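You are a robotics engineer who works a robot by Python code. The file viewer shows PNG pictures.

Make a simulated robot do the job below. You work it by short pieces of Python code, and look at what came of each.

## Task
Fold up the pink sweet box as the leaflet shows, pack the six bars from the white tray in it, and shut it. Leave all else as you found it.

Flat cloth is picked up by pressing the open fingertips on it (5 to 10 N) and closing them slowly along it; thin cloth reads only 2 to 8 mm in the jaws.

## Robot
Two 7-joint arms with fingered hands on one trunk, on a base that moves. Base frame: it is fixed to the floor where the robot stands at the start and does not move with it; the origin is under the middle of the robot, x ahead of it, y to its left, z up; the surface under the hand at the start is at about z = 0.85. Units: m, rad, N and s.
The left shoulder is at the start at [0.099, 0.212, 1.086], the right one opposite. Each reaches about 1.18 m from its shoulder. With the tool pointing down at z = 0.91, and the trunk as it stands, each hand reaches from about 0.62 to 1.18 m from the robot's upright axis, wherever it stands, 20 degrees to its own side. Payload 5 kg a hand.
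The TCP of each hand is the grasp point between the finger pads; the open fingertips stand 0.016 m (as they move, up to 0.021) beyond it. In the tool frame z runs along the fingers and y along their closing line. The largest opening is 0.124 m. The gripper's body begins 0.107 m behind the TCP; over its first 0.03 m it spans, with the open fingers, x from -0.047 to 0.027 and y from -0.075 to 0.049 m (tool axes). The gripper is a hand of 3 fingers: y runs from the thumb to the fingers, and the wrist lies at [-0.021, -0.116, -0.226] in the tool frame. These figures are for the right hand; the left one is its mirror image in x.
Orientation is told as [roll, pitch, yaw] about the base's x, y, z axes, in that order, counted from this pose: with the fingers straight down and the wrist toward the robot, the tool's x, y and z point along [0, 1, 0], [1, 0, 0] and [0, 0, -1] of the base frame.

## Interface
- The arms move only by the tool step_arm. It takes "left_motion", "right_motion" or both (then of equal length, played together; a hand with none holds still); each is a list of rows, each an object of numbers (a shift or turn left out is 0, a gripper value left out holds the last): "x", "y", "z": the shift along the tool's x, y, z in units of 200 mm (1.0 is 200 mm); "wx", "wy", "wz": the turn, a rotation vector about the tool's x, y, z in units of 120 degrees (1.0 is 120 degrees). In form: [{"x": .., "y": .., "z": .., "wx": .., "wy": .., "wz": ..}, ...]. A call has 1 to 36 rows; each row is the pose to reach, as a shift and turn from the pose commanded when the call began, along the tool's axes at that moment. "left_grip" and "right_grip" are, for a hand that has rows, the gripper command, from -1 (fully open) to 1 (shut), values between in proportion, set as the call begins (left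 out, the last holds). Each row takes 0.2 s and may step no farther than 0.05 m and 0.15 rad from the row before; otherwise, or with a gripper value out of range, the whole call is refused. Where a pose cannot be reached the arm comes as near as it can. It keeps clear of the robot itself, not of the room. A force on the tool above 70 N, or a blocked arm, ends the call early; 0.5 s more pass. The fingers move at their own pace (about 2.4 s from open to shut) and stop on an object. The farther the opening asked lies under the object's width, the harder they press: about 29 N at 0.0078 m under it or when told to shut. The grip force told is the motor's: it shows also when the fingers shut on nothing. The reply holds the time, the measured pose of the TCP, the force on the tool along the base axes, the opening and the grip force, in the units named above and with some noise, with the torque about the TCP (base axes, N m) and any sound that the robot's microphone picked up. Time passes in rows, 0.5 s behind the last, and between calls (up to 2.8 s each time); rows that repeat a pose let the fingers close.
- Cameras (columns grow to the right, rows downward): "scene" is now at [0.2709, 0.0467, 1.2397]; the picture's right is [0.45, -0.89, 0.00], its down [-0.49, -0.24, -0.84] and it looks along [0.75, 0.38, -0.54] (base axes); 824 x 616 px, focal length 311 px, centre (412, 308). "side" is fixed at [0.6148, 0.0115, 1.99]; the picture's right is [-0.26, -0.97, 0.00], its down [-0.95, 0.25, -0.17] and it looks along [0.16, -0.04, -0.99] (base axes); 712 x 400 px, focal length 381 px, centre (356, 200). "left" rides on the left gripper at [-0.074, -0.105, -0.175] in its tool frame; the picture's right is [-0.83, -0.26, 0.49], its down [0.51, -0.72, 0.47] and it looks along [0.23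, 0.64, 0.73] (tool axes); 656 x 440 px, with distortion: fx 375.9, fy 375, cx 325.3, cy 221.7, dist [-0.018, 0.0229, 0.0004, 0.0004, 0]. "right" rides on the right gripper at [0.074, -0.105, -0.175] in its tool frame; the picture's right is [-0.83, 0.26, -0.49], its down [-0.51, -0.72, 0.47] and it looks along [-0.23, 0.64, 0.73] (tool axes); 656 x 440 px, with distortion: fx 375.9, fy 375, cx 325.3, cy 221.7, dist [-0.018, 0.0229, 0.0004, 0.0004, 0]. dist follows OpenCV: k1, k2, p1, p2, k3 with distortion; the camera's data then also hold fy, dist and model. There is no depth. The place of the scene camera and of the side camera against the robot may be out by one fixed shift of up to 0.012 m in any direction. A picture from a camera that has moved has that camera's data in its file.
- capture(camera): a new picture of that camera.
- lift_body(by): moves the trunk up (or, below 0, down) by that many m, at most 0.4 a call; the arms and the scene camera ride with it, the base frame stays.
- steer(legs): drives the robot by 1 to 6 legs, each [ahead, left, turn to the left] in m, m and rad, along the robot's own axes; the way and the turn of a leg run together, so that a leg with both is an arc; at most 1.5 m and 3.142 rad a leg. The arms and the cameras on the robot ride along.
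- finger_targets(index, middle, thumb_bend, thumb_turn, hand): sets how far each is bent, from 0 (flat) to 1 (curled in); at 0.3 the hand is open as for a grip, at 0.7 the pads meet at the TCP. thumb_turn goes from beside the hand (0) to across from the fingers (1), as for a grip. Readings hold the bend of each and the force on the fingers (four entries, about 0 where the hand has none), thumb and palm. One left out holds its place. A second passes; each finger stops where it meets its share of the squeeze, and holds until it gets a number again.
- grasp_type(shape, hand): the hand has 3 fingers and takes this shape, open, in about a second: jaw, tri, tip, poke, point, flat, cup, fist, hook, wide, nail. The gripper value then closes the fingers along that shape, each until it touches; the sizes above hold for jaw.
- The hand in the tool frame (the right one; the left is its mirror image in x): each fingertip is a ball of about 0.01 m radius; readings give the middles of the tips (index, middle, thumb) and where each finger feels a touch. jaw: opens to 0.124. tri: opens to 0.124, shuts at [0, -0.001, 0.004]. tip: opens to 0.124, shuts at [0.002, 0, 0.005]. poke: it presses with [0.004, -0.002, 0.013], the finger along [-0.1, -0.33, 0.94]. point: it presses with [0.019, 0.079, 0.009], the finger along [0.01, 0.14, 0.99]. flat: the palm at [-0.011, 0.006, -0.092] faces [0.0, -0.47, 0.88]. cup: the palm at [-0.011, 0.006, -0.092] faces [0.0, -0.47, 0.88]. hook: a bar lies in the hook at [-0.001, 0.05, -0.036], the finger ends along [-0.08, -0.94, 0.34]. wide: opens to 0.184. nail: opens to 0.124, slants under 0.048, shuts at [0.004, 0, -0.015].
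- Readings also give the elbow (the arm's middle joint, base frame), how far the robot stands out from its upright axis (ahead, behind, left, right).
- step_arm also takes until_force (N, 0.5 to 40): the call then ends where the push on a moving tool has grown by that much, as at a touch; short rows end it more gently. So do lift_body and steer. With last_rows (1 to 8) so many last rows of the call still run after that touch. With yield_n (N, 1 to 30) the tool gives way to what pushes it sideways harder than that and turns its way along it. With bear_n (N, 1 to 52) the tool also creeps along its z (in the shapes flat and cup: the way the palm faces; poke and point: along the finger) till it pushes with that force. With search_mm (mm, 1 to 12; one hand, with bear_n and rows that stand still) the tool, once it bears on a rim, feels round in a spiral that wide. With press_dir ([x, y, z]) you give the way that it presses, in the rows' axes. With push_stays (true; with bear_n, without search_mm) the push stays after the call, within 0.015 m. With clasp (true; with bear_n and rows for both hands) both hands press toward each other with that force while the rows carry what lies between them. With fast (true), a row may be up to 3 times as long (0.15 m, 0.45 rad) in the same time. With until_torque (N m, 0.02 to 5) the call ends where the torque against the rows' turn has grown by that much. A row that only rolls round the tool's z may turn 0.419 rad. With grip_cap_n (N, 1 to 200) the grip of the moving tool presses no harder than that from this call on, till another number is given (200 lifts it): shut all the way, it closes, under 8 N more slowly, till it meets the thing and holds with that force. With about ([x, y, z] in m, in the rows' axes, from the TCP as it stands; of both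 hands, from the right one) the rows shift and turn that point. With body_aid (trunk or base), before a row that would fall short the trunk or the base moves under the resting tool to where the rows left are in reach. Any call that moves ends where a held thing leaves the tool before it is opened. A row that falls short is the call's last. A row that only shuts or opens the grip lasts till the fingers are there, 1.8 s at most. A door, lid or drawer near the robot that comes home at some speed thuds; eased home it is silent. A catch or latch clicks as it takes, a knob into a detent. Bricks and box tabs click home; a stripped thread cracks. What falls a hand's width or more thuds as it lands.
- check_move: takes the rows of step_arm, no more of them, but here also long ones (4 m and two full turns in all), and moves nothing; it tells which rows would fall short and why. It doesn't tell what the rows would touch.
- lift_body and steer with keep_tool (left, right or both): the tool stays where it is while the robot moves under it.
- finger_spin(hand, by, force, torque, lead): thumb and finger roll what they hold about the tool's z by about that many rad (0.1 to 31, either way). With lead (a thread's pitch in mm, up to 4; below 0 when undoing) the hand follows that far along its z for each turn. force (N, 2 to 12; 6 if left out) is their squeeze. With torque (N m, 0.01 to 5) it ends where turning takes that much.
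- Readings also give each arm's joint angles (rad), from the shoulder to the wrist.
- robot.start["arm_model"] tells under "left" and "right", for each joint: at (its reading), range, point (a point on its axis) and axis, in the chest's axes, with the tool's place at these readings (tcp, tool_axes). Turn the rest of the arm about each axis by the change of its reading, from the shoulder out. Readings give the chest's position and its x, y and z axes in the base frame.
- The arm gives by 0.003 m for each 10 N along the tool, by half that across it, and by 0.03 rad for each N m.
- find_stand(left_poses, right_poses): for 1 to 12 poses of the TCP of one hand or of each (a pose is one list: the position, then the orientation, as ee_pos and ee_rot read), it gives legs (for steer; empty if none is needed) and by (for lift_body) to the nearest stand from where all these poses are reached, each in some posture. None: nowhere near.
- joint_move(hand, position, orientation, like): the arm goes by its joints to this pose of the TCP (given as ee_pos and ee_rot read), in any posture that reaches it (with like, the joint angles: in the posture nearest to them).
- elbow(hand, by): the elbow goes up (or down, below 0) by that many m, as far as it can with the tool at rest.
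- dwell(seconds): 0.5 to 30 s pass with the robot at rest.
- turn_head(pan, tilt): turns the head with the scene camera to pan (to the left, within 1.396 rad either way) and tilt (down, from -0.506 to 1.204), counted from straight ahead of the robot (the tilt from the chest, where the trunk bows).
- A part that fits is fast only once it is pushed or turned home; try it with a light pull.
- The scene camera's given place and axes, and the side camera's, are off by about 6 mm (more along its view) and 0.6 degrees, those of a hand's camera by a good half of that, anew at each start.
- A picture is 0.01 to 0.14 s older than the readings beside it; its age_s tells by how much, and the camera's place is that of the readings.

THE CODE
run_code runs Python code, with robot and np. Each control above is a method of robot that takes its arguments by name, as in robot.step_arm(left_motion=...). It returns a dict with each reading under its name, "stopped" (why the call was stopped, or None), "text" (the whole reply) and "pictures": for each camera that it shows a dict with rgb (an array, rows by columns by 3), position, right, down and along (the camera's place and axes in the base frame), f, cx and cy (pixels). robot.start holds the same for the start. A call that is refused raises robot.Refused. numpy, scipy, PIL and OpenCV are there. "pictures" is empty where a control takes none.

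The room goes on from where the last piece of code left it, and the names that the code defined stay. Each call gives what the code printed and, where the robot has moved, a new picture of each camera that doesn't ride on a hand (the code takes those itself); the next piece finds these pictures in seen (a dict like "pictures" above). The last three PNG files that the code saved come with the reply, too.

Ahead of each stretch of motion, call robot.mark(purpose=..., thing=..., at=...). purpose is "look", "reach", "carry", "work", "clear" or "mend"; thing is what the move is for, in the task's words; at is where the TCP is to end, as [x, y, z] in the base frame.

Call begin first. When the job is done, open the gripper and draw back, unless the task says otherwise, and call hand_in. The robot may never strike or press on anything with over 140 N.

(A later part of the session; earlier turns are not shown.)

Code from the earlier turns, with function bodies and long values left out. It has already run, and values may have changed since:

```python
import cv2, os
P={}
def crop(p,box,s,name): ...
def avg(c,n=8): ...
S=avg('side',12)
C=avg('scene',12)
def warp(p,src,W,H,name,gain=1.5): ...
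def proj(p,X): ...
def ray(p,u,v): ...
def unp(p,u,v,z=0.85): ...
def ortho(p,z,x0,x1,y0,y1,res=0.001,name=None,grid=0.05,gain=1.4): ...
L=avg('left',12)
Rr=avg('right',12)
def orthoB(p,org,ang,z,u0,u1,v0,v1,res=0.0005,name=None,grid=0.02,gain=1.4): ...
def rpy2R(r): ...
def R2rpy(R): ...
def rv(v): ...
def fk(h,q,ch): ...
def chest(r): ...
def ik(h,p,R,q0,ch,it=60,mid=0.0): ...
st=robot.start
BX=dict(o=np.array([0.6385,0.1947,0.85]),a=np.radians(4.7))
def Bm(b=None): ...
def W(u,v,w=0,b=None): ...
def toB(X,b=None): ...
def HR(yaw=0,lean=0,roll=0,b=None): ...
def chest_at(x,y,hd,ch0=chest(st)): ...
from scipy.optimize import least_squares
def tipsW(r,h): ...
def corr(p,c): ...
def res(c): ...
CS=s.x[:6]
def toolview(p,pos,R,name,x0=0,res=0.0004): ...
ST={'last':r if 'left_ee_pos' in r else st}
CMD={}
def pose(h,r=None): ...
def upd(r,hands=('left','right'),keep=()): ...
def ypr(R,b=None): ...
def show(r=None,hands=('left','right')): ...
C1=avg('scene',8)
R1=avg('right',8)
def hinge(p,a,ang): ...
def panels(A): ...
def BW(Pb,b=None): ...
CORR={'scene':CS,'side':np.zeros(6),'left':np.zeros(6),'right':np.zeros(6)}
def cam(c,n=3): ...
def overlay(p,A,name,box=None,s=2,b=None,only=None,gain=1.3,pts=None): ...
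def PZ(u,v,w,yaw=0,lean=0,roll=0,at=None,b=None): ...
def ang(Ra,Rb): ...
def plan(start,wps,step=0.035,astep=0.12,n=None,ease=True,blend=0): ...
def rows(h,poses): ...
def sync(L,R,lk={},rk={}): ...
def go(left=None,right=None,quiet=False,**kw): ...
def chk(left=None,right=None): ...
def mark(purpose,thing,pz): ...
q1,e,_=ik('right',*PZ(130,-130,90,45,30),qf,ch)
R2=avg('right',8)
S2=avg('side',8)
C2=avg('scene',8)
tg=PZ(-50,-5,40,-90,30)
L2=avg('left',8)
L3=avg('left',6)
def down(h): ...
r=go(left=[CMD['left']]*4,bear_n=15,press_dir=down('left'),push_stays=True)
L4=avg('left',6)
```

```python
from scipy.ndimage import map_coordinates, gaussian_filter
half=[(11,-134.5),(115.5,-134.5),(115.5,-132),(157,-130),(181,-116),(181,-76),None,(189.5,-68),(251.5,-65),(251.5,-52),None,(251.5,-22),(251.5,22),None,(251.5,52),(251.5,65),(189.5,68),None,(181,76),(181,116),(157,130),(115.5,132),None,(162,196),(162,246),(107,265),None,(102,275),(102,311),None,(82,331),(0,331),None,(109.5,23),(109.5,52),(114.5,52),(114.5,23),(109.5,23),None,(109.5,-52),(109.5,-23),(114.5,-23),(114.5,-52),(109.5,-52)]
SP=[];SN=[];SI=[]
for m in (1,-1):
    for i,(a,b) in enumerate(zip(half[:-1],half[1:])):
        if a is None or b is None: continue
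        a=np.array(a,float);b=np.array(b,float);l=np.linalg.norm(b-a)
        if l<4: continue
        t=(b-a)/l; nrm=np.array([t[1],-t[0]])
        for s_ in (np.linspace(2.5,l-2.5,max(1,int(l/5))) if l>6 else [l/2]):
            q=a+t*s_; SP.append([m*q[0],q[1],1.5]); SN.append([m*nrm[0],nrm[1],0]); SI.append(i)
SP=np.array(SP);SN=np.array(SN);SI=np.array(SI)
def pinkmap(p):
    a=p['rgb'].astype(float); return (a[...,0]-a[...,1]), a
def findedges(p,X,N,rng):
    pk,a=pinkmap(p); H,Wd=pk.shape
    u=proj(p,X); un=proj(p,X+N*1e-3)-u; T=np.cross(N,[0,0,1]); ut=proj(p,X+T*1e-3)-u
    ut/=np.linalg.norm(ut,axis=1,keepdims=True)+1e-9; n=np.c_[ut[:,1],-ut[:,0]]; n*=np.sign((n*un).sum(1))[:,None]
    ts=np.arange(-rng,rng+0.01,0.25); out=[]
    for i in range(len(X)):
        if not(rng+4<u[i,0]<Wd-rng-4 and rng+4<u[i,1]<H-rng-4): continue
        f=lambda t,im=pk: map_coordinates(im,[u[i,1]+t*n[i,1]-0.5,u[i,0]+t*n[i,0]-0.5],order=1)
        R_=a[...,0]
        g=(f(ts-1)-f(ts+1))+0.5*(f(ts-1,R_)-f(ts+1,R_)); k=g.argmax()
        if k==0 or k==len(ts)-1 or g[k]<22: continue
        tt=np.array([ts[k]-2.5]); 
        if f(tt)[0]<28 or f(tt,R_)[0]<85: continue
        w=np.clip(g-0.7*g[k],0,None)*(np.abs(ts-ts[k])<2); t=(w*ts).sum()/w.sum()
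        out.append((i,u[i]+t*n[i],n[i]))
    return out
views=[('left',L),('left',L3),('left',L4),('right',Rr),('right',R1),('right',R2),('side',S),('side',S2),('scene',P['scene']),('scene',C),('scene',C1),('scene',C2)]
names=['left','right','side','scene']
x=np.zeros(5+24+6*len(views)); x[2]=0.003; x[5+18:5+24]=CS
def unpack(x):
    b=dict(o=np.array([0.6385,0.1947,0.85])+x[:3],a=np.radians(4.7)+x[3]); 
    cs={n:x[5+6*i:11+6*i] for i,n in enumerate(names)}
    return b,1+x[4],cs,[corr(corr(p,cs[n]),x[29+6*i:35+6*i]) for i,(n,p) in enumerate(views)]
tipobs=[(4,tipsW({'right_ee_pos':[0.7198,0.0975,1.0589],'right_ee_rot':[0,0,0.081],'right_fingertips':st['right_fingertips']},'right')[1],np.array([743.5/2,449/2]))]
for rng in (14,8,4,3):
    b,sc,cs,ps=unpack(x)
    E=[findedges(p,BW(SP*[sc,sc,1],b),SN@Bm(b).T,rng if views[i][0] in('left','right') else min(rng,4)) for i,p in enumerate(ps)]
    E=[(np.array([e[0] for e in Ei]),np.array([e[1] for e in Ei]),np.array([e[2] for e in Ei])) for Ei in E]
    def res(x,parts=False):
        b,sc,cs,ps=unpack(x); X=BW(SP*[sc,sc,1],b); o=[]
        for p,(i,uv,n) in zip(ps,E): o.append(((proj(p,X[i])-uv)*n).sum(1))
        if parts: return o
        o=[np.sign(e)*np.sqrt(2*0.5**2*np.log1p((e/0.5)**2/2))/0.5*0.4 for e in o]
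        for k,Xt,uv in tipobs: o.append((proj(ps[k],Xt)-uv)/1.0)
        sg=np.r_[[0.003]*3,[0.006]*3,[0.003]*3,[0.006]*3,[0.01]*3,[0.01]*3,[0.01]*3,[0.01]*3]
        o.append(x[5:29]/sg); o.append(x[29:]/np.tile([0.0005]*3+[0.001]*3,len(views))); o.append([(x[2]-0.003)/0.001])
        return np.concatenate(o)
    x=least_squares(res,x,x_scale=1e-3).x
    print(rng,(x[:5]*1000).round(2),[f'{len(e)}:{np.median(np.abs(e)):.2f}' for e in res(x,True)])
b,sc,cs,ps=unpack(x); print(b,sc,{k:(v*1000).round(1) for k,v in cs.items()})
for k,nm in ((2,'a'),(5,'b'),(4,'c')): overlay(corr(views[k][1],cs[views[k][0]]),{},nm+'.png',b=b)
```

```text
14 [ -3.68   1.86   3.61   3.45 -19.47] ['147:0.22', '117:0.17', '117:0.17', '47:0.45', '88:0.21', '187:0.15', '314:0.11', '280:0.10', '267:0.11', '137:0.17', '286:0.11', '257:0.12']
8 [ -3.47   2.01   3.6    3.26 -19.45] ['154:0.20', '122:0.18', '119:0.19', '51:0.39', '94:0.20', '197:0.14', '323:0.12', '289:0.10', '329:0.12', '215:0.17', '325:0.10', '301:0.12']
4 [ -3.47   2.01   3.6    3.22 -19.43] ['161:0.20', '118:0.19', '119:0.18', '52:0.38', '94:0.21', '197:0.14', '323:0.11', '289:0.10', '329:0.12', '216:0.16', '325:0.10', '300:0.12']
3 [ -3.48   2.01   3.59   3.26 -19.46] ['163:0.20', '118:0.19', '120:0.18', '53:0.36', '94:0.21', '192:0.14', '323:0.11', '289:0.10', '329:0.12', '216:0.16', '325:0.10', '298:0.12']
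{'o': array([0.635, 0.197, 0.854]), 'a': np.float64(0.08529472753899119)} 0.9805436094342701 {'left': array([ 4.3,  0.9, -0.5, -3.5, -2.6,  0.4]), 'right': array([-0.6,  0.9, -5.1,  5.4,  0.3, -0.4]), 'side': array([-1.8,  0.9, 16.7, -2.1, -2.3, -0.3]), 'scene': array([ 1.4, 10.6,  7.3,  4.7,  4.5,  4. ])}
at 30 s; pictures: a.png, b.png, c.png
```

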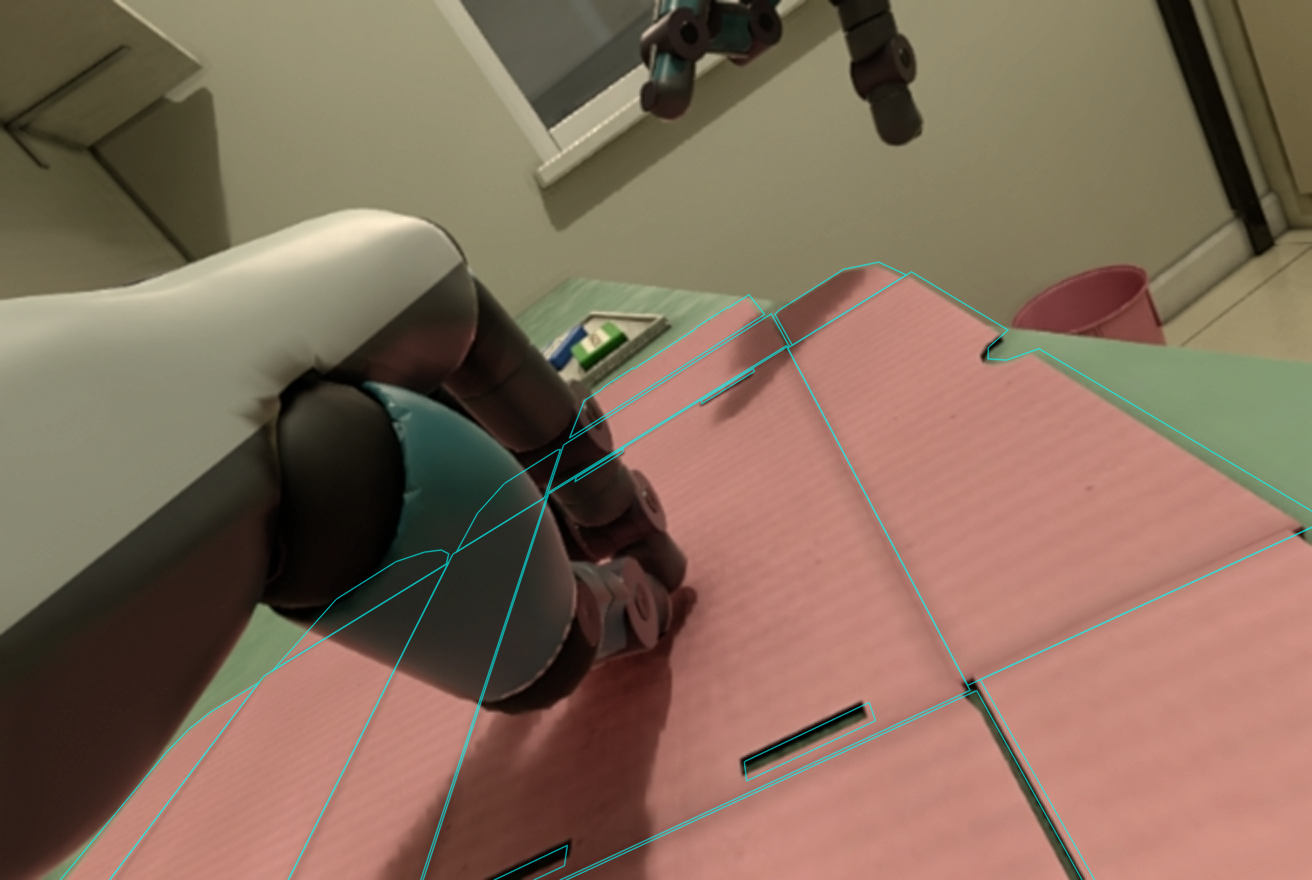

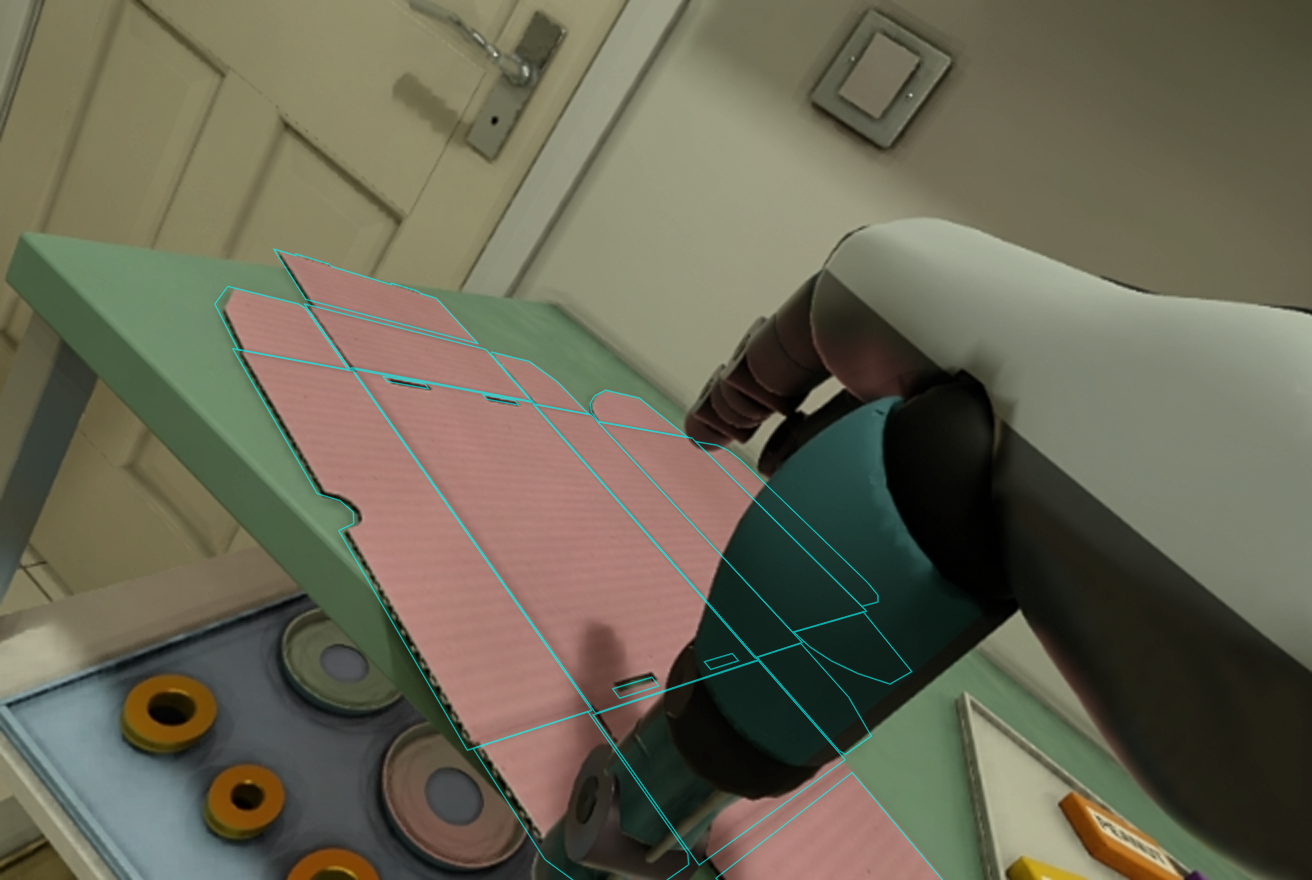

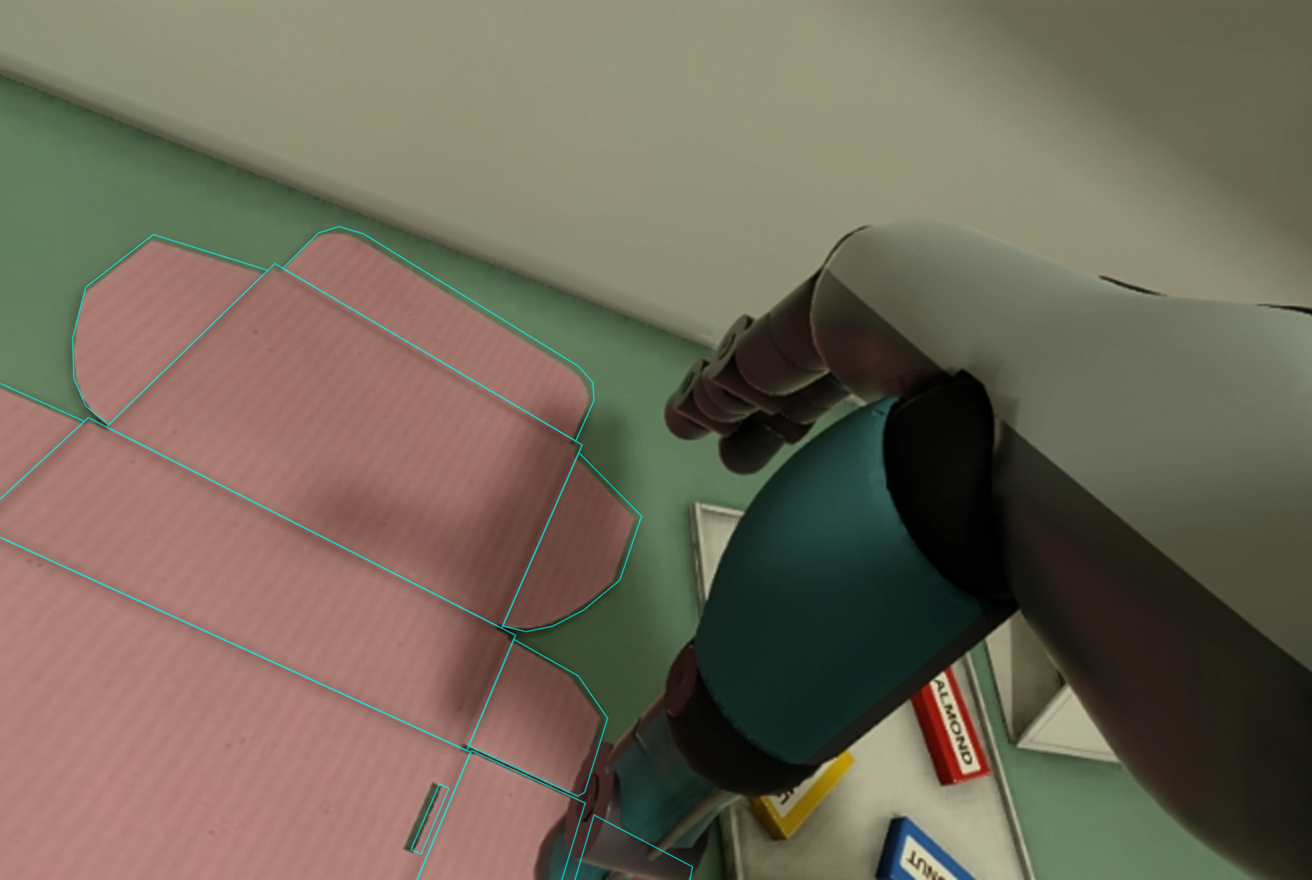

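```python
BX.update(b); CORR.update(cs); SC=sc
_panels=panels
def panels(A): return {k:v*SC for k,v in _panels(A).items()}
TH=np.array([0.001,-0.030,-0.005])
pre=PZ(100,-152,-14,45,40,at=TH)
mark('reach','front wall of the pink sweet box',pre)
r=go(right=plan(CMD['right'],[PZ(112,-163,15,45,37,at=TH),pre],step=0.015,astep=0.05,n=8,blend=1),right_grip=0.35); print(r['right_fingertips'],r['right_bend'])
pl=cam('left');pr=cam('right');pc=cam('scene')
overlay(pl,{},'a.png',box=(356,40,656,260),s=4,pts=tipsW(r,'right'))
overlay(pr,{},'b.png',box=(180,180,480,440),s=4,pts=tipsW(r,'right'))
toolview(pc,*pose('right'),'c.png')
```

```text
t 32.5 stopped: None
right B [  82.3 -131.7    2.1] ylr [45.2 39.9 -0.3] F(B) [-0.1  0.5 -0.2] open 0.04 grip 0.0 nail q [ 1.09  1.09 -0.69  2.4   0.6  -0.5   0.56]
    tipsB [[68.8, -124.8, 32.3], [119.4, -150.3, 43.1], [104.4, -158.1, -5.7]] ff [0.0, 0.1, 0.1, 0.0, 0.1, 0.0]
  > right joints allow a turn about the tool's z of: [0.524, -0.349]
[[0.0045, 0.0305, -0.0139], [-0.0132, -0.004, -0.0567], [0.0031, -0.0313, -0.0161]] [0.68, 0.93, 0.5, 1.0]
at 33 s; pictures: scene, side, a.png, b.png, c.png
```

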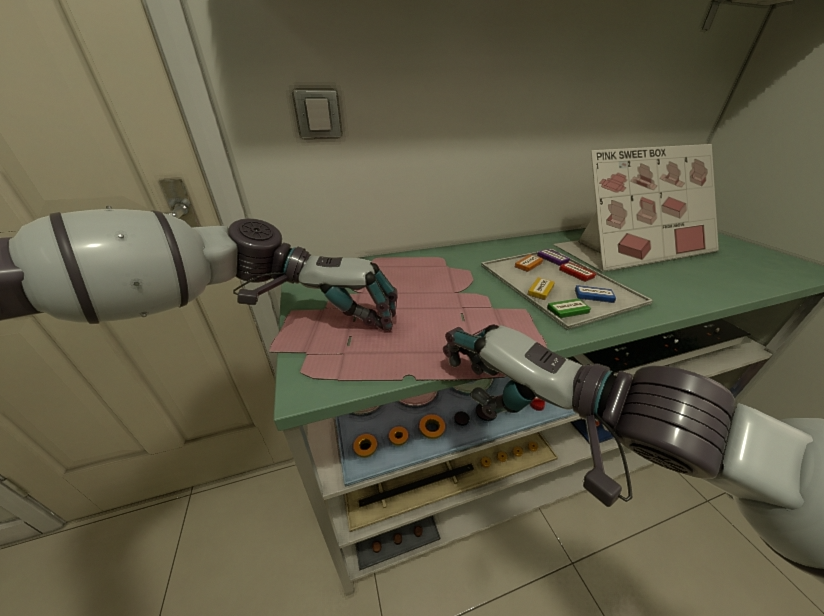

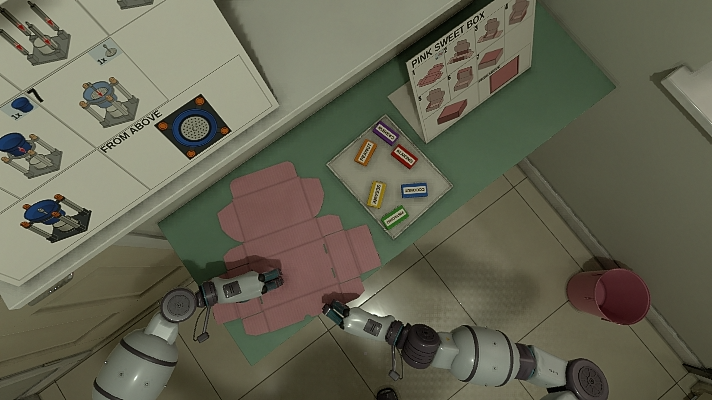

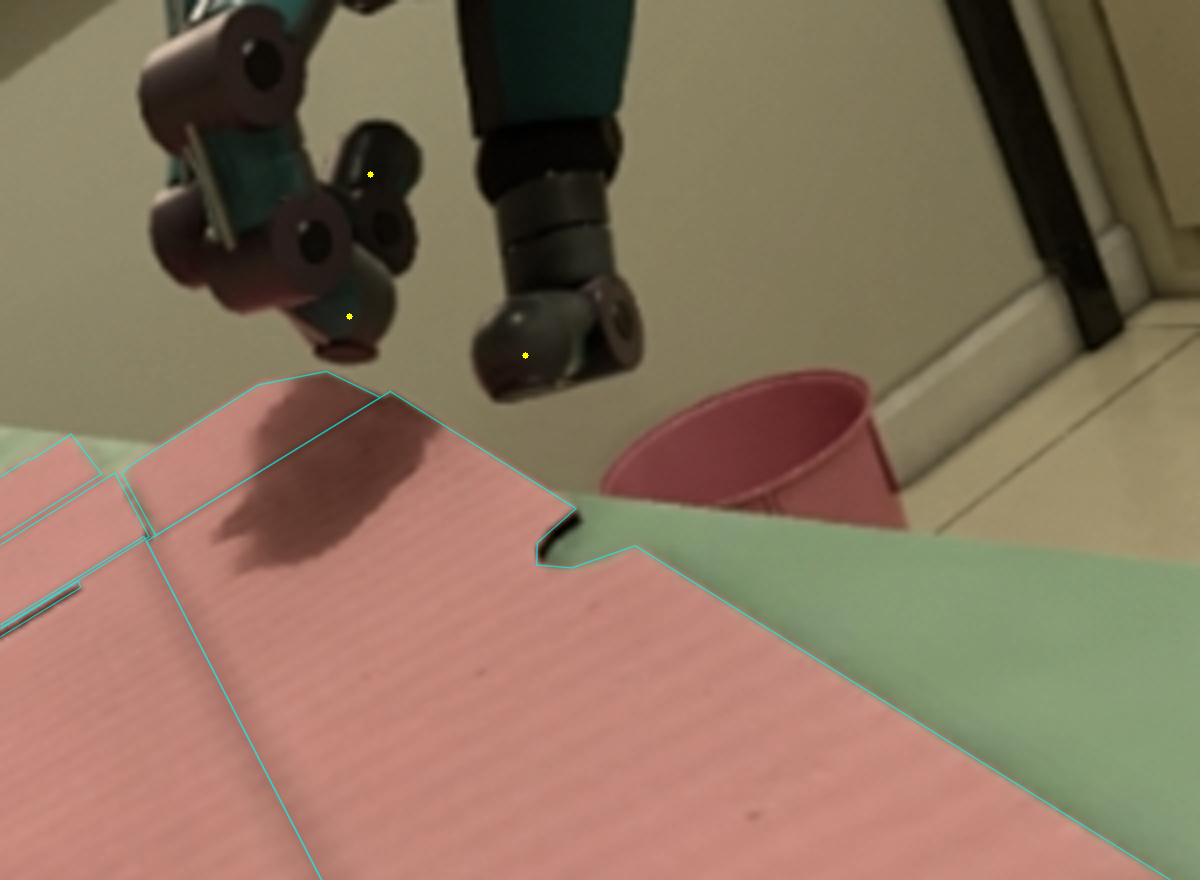

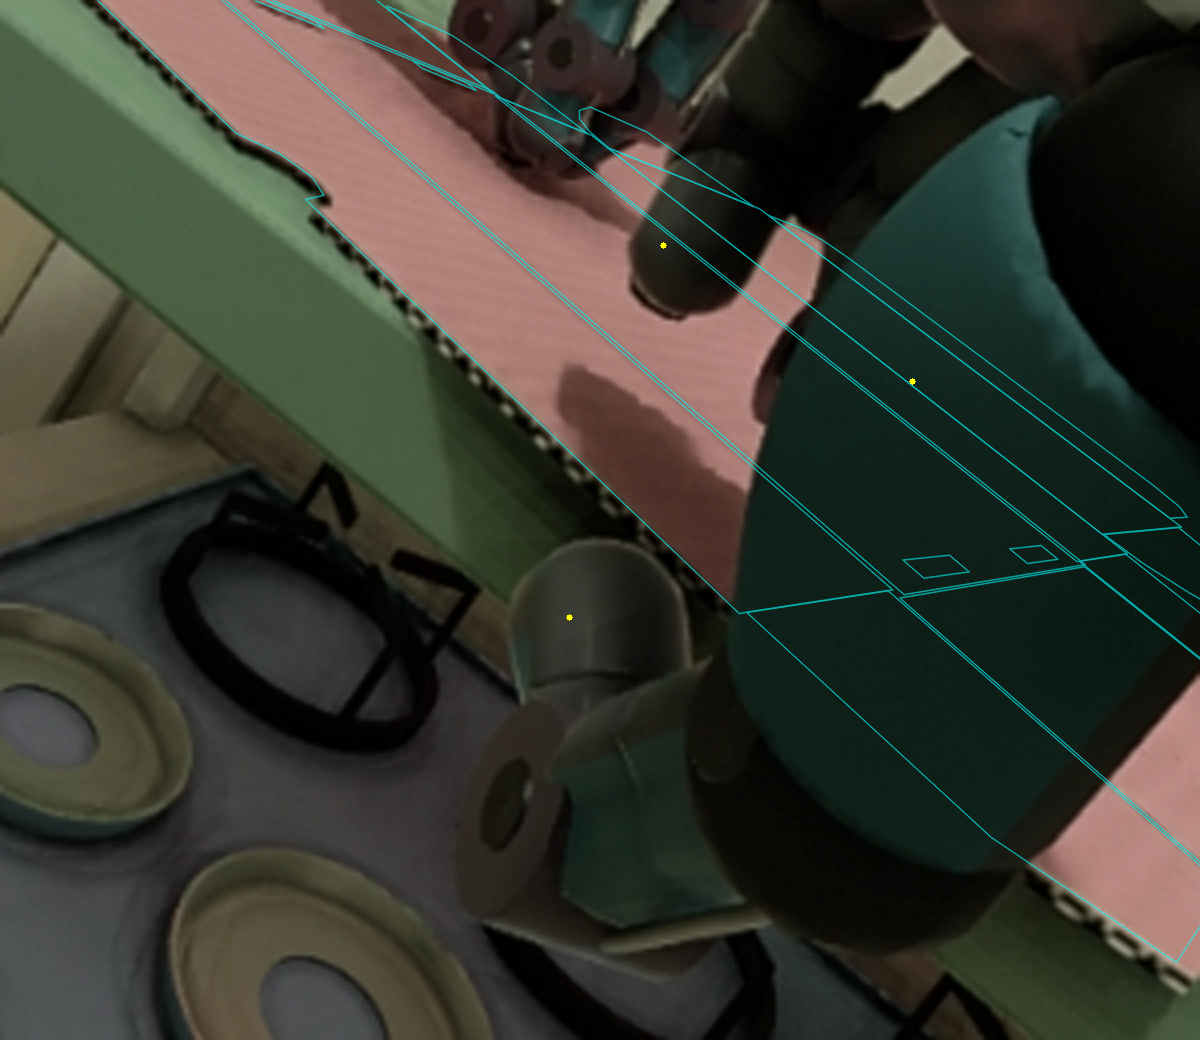

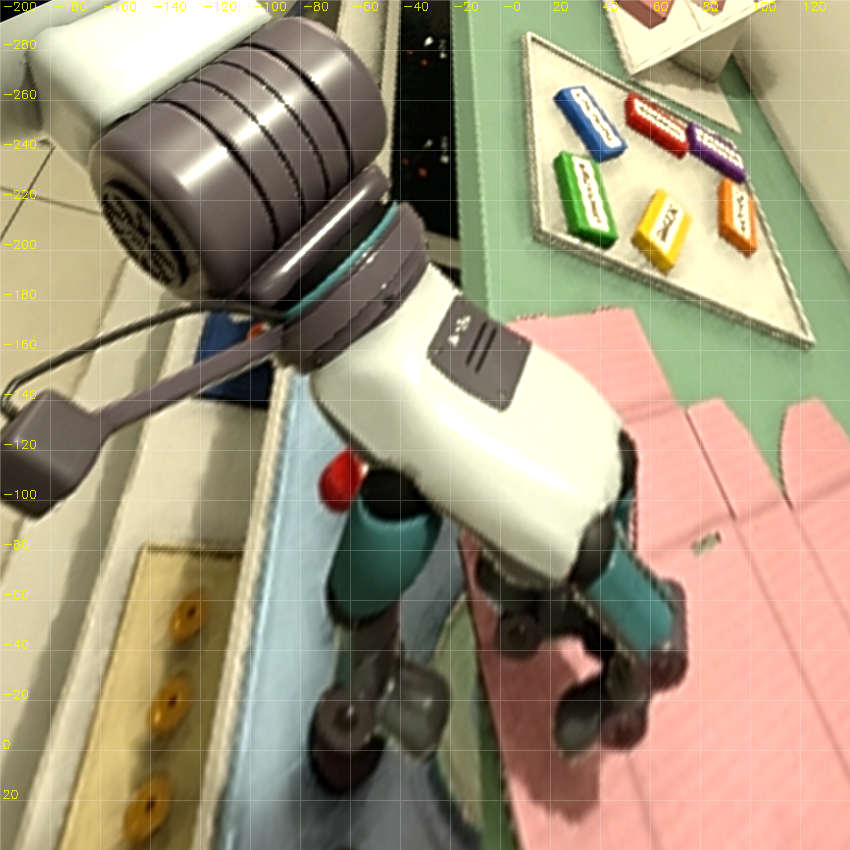

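```python
TH=np.array([0.003,-0.0313,-0.0161])
def arcF(th,r=54,off=12.5):
    t=np.radians(th); return -69.1-r*np.cos(t)-off*np.sin(t), 1+r*np.sin(t)-off*np.cos(t)
wp=[PZ(101,-145,-13,45,40,at=TH),PZ(98,-124,-12.5,45,40,at=TH)]+[PZ(98-0.15*t,*arcF(t),45,40,at=TH) for t in range(10,111,10)]
mark('work','front wall of the pink sweet box',wp[-1])
pl_=plan(CMD['right'],wp,step=0.008); chk(right=pl_)
r=go(right=pl_); show(hands=['left'])
pl=cam('left');pr=cam('right');pc=cam('scene')
overlay(pl,{'f':110},'a.png',pts=tipsW(r,'right'))
overlay(pc,{'f':110},'b.png',box=(260,220,560,420),s=4,pts=tipsW(r,'right'))
```

```text
21 rows: every row is in reach
right fingertips at the last pose, as now bent (base frame): [[0.61, 0.147, 0.947], [0.589, 0.095, 0.958], [0.58, 0.109, 0.909]]
t 37.1 stopped: None
right B [ 61.3 -36.8  63.7] ylr [45.1 39.8 -0.1] F(B) [-0.2 -3.3 -1.7] open 0.0397 grip 0.1 nail q [ 1.4   0.95 -0.8   2.21  0.83 -0.59  0.42]
    tipsB [[47.8, -29.7, 93.9], [98.4, -55.3, 104.8], [83.1, -62.6, 56.7]] ff [0.0, 0.0, 0.0, 0.0, 3.3, 0.1]
  > right_touch: [-, -, [-0.0021, -0.0224, -0.006]]
  > right joints allow a turn about the tool's z of: [1.571, -0.349]
t 37.1 stopped: None
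left B [-47.6   0.1  14.8] ylr [-90.1  30.3   0.2] F(B) [ 0.7  4.3 15.3] open 0.0001 grip 29.1 jaw q [-0.92  2.3   1.37  1.63  2.76 -0.77 -1.43]
    tipsB [[-39.1, -8.2, 13.4], [-43.9, 15.7, 13.9], [-49.0, 0.9, 12.8]] ff [0.0, 0.1, 0.0, 0.0, 0.0, 0.0]
  > right_touch: [-, -, [-0.0021, -0.0224, -0.006]]
  > right joints allow a turn about the tool's z of: [1.571, -0.349]
at 37 s; pictures: scene, side, a.png, b.png
```

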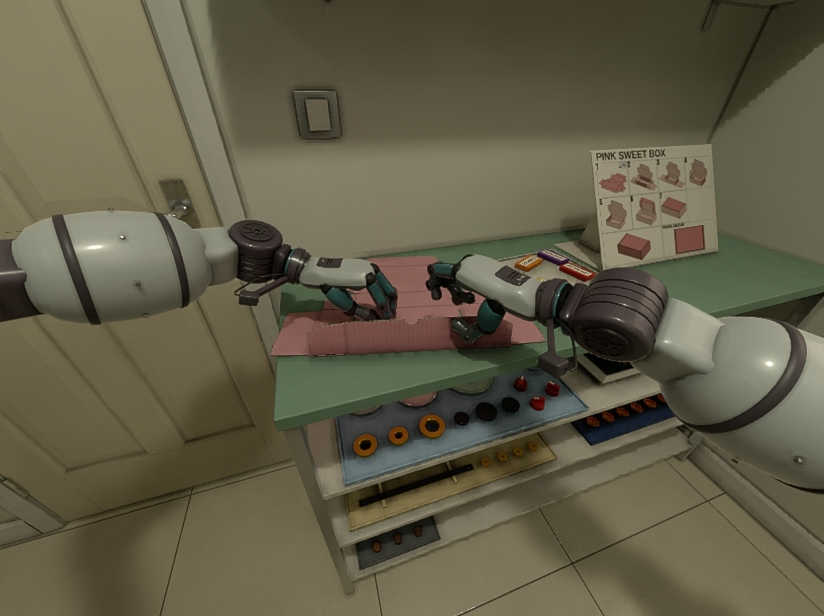

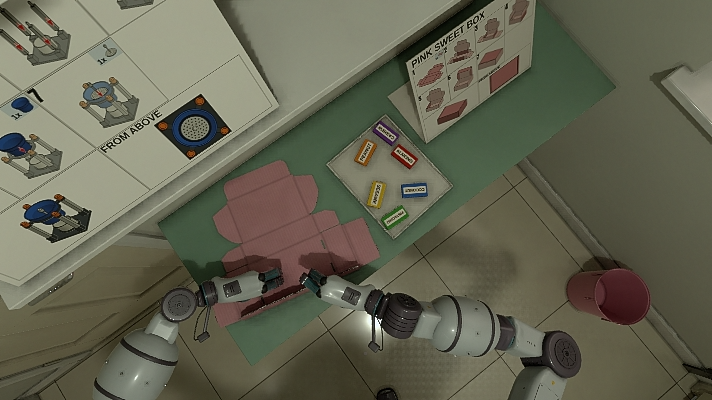

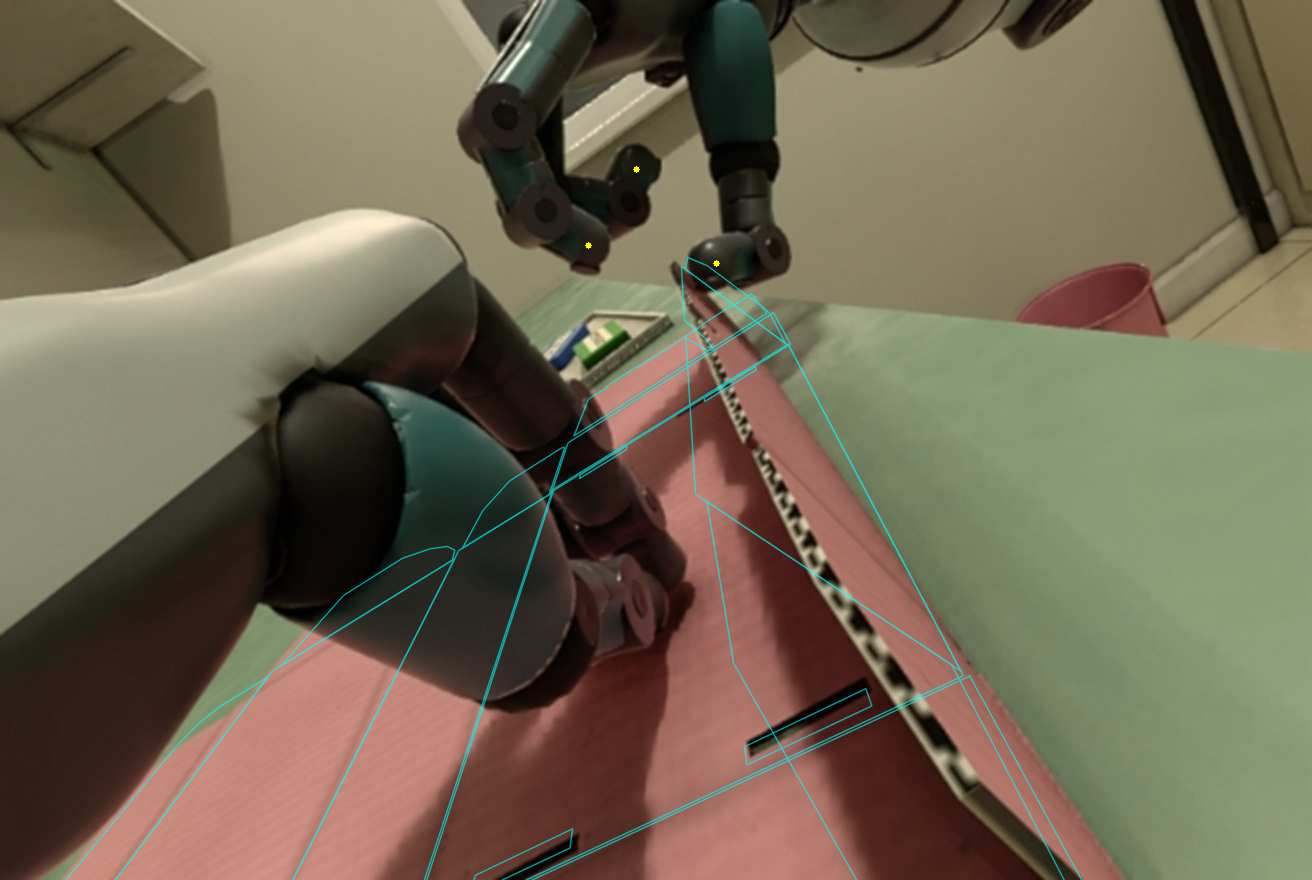

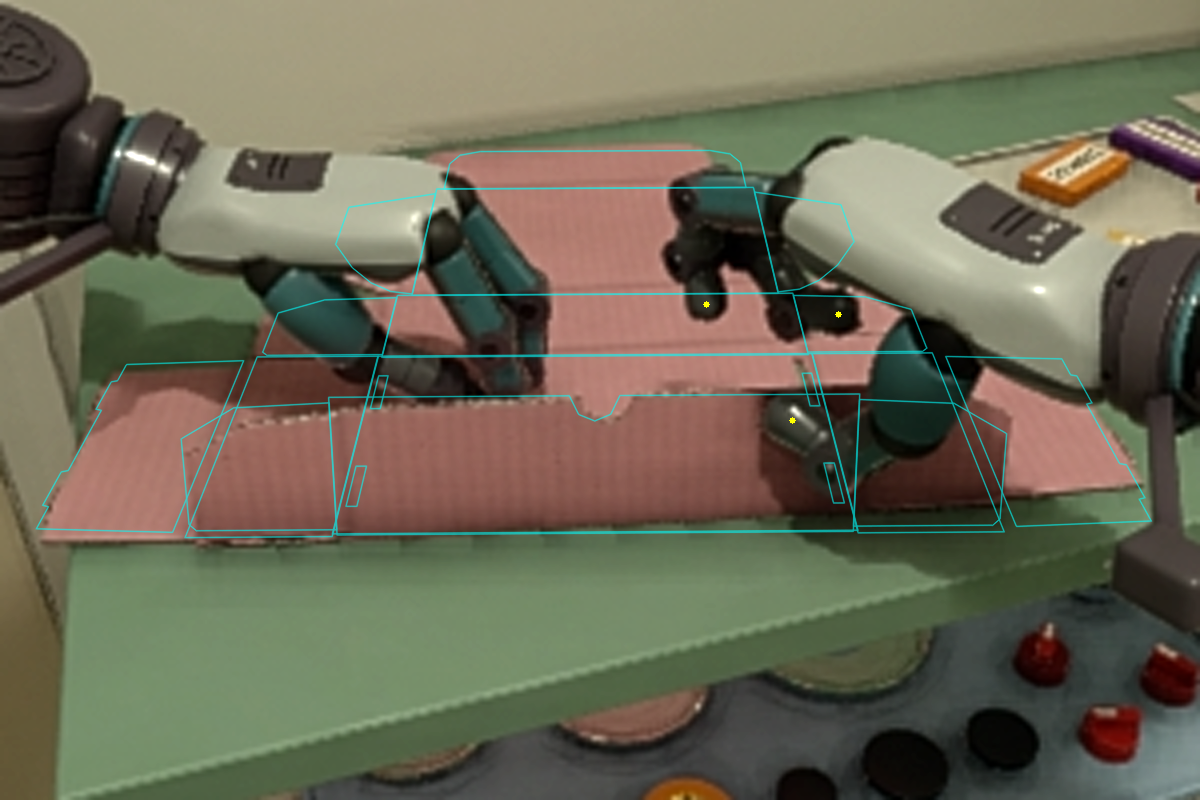

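```python
def handcaps(h,r=None):
    r=r or ST['last']; p,R=pose(h,r); m=1 if h=='right' else -1; t=np.array(r[h+'_fingertips'])*1000
    M=lambda x,y,z:np.array([m*x,y,z],float)
    c=[(M(12,45,-97),t[0],13),(M(-15,45,-97),t[1],13),(M(0,-25,-115),t[2],14),(M(0,-25,-115),(M(0,-25,-115)+t[2])/2,22),
       (M(12,40,-100),M(0,-65,-150),22),(M(-18,40,-100),M(-25,-65,-150),22),(M(-21,-80,-165),M(-21,-116,-226),40),(M(-21,-116,-226),M(-21,-116,-226),62),(M(-21,-90,-180),M(74,-105,-175),8),(M(78,-110,-185),M(78,-110,-185),22)]
    if r[h+'_shape']=='nail': c+=[(M(12,45,-97),t[0]+[0,28,-22],14),(t[0]+[0,28,-22],t[0],13),(M(0,-25,-115),t[2]+[0,-22,-12],15),(t[2]+[0,-22,-12],t[2],14),(M(-15,45,-97),M(-15,35,-45),14),(M(-15,35,-45),t[1],14)]
    out=[(p+R@a/1000,p+R@b/1000,rr/1000) for a,b,rr in c]
    _,_,pts,_=fk(h,r[h+'_joint angles'],chest(r))
    out+=[(pts[5],pts[3],0.05),(pts[5]*0.6+pts[3]*0.4,pts[5]*0.5+pts[3]*0.5,0.09),(pts[3],pts[1],0.07)]
    return out
def handmask(p,r=None,grow=0.005):
    m=np.zeros(p['rgb'].shape[:2],np.uint8)
    for h in ('left','right'):
        for k,(a,b_,rr) in enumerate(handcaps(h,r)):
            for t in np.linspace(0,1,14):
                X=a+(b_-a)*t; v=X-p['position']; d=v@p['along']
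                if d<0.03 or (p.get('name')==h and k in(6,7,8,9)): continue
                q=proj({kk:vv for kk,vv in p.items() if kk!='dist'},X)
                if np.abs(q).max()<3000: cv2.circle(m,(int(q[0]),int(q[1])),int((rr+grow)*p['f']*np.linalg.norm(v)/d/d)+1,1,-1)
    return m>0
def clip_near(p,X,near=0.02):
    d=(X-p['position'])@p['along']-near
    if (d>0).all(): return X
    o=[]
    for i in range(len(X)):
        j=(i+1)%len(X)
        if d[i]>0: o.append(X[i])
        if (d[i]>0)!=(d[j]>0): o.append(X[i]+(X[j]-X[i])*d[i]/(d[i]-d[j]))
    return np.array(o)
def undist(p):
    if 'dist' not in p: return p
    K=np.array([[p['f'],0,p['cx']],[0,p['fy'],p['cy']],[0,0,1]]); q={k:v for k,v in p.items() if k!='dist'}
    q['rgb']=cv2.undistort(p['rgb'],K,np.array(p['dist'])); return q
def sil(p,A,b,box,ss=3):
    m=np.zeros(((box[3]-box[1])*ss,(box[2]-box[0])*ss),np.uint8)
    for n,Pb in panels(A).items():
        if n.startswith('slot'): continue
        X=clip_near(p,BW(Pb,b))
        if len(X)<3: continue
        q=(proj(p,X)-box[:2])*ss-0.5
        cv2.fillPoly(m,[np.clip(q*16,-3e6,3e6).astype(np.int32)],255,cv2.LINE_AA,4)
    return cv2.resize(m,(box[2]-box[0],box[3]-box[1]),interpolation=cv2.INTER_AREA).astype(np.float32)/255
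def pinkness(p):
    a=cv2.GaussianBlur(p['rgb'],(0,0),0.6).astype(np.float32); s=a.sum(2)+1
    c=(a[...,0]-a[...,1])/s; yel=(a[...,1]-a[...,2])/s
    pk=np.clip((c-0.03)/0.05,0,1)*(yel<0.075)
    return pk,s
A={}
def fitbox(ps,free,A0=None,pose_=True,r=None,iters=(4,2,1),save=True):
    A0=dict(A if A0 is None else A0); D=[]
    for p in ps:
        p=undist(p); H,Wd=p['rgb'].shape[:2]
        full=sil(p,A0,BX,np.array([0,0,Wd,H]),1)>0.3
        if not full.any(): continue
        ys,xs=np.where(full); box=np.array([max(0,xs.min()-25),max(0,ys.min()-25),min(Wd,xs.max()+25),min(H,ys.max()+25)])
        pk,s=pinkness(p); care=(~handmask(p,r))&(s>45)
        sl=np.s_[box[1]:box[3],box[0]:box[2]]; D.append((p,box,pk[sl],care[sl].astype(np.float32),0.5 if p.get('name') in('left','right') else 1.0))
    def un(x):
        b=dict(BX); A_=dict(A0)
        if pose_: b=dict(o=BX['o']+Bm()@np.array([x[0],x[1],0])/1000,a=BX['a']+np.radians(x[2]/3))
        for k,v in zip(free,x[3:]):
            for kk in k.split('+'): A_[kk]=A0.get(kk,0)+v
        return b,A_
    x=np.zeros(3+len(free))
    for sg in iters:
        def rs(x):
            b,A_=un(x); return np.concatenate([w*cv2.GaussianBlur((sil(p,A_,b,box)-pk)*care,(0,0),sg)[::2,::2].ravel() for p,box,pk,care,w in D])
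        for it in range(4):
            r0=rs(x); J=np.array([(rs(x+e)-rs(x-e))/2/0.7 for e in np.eye(len(x))*0.7]).T
            wt=1/(1+(r0/0.35)**2); Hh=J.T@(J*wt[:,None]); dx=-np.linalg.solve(Hh+2e-3*np.eye(len(x)),J.T@(r0*wt)); x+=np.clip(dx,-8,8)
            if np.abs(dx).max()<0.1: break
    b,A_=un(x); print('shift',x[:2].round(1),'turn',round(x[2]/3,2),{k:round(float(A_[k.split('+')[0]]),1) for k in free},'info',np.sqrt(np.diag(Hh)).round(2))
    if save: BX.update(b); A.clear(); A.update(A_)
    return b,A_
ps_=cam('side')
fitbox([pl,pr,pc,ps_],['f'],{'f':105})
overlay(pl,A,'a.png'); overlay(pc,A,'b.png',box=(260,220,560,420),s=4); overlay(pr,A,'c.png')
```

```text
shift [0.8 6.1] turn 3.98 {'f': 98.8} info [2.02 4.99 4.09 0.41]
at 37 s; pictures: a.png, b.png, c.png
```

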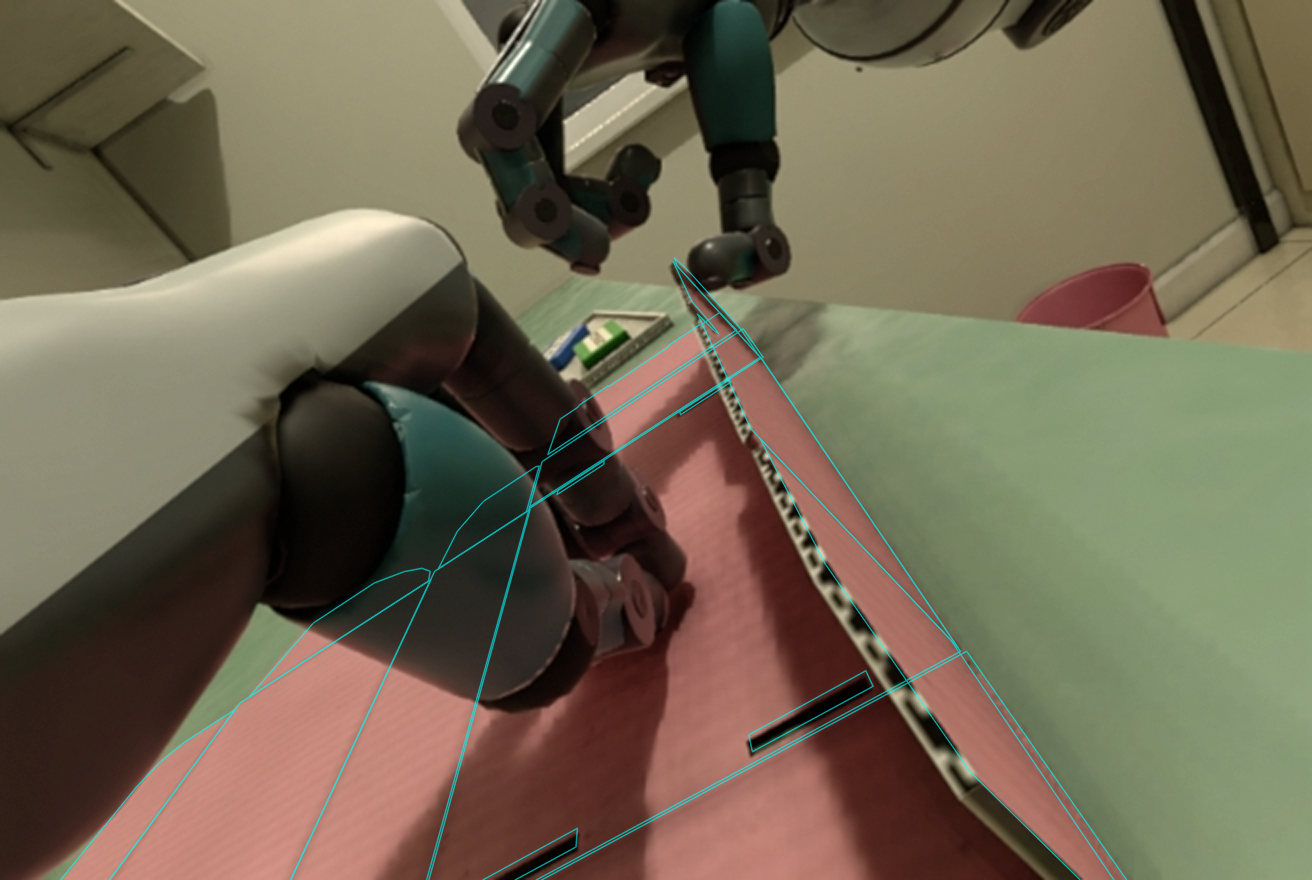

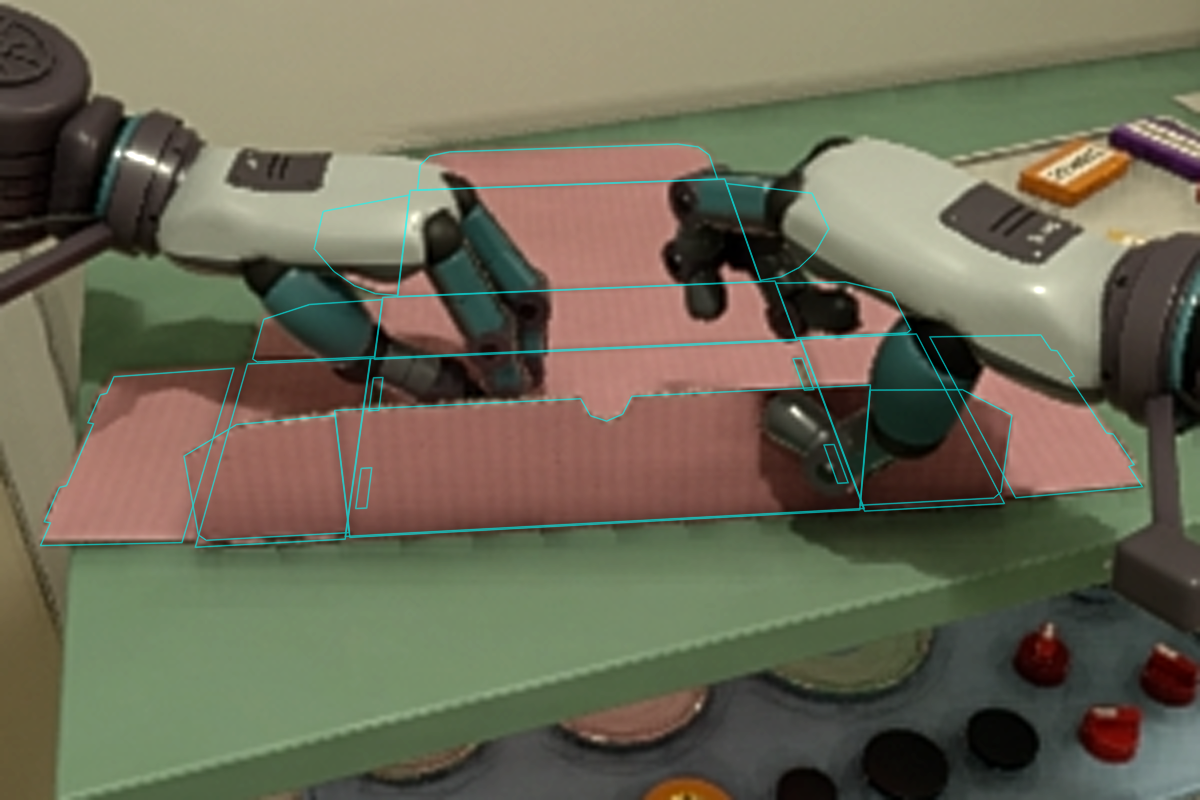

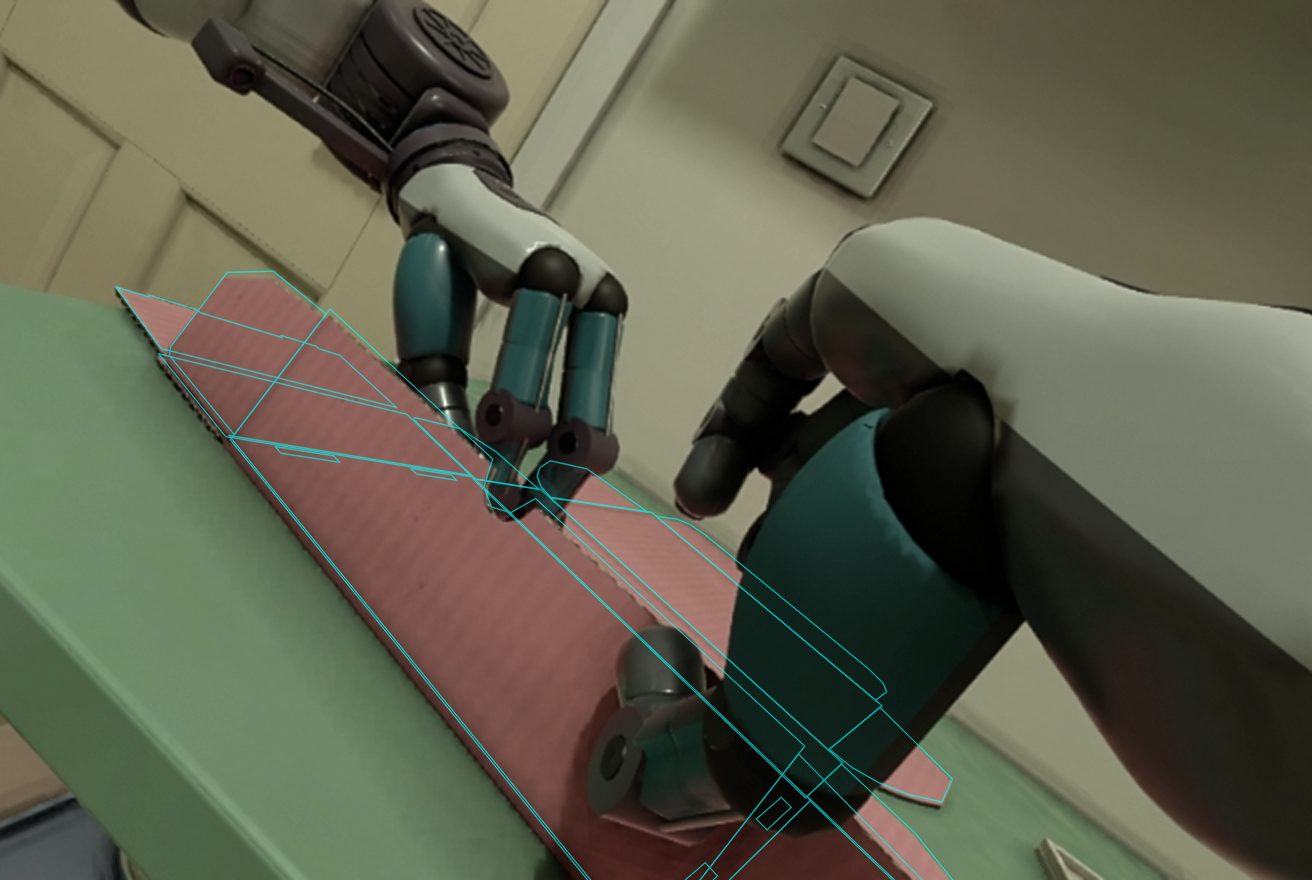

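```python
def snap():
    global pl,pr,pc,ps_
    pl=cam('left');pr=cam('right');pc=cam('scene');ps_=cam('side'); return [pl,pr,pc,ps_]
def views3(a='left',c='right',sb=(260,150,560,420)):
    d={'left':pl,'right':pr,'side':ps_}; T=np.vstack([tipsW(ST['last'],'left'),tipsW(ST['last'],'right')])
    for n,f in ((a,'a.png'),(c,'c.png')):
        if n=='side': overlay(ps_,A,f,box=(170,120,420,360),s=4,pts=T)
        else: overlay(d[n],A,f,pts=T)
    overlay(pc,A,'b.png',box=sb,s=4,pts=T)
wp=[PZ(72,*arcF(80),41,40,at=TH),PZ(55,*arcF(58),41,40,at=TH)]
mark('work','front wall of the pink sweet box',wp[-1])
r=go(right=plan(CMD['right'],wp,step=0.012))
fitbox(snap(),['f'],{'f':80}); views3()
```

```text
t 38.6 stopped: None
right B [ 34.7 -81.   46.2] ylr [41.2 39.9 -0.2] F(B) [-0.9  0.5  0.2] open 0.0403 grip 0.2 nail q [ 1.32  0.93 -0.77  2.29  0.7  -0.64  0.5 ]
    tipsB [[21.8, -73.1, 76.4], [70.5, -102.2, 87.2], [55.2, -108.6, 39.4]] ff [0.1, 0.1, 0.1, 0.0, 0.5, 0.0]
  > right_touch: [-, -, [-0.0037, -0.022, -0.0161]]
  > right joints allow a turn about the tool's z of: [1.571, -0.349]
shift [-0.1 -1.1] turn -0.26 {'f': 66.8} info [3.19 5.68 4.92 4.66]
at 39 s; pictures: scene, side, a.png, c.png, b.png
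```

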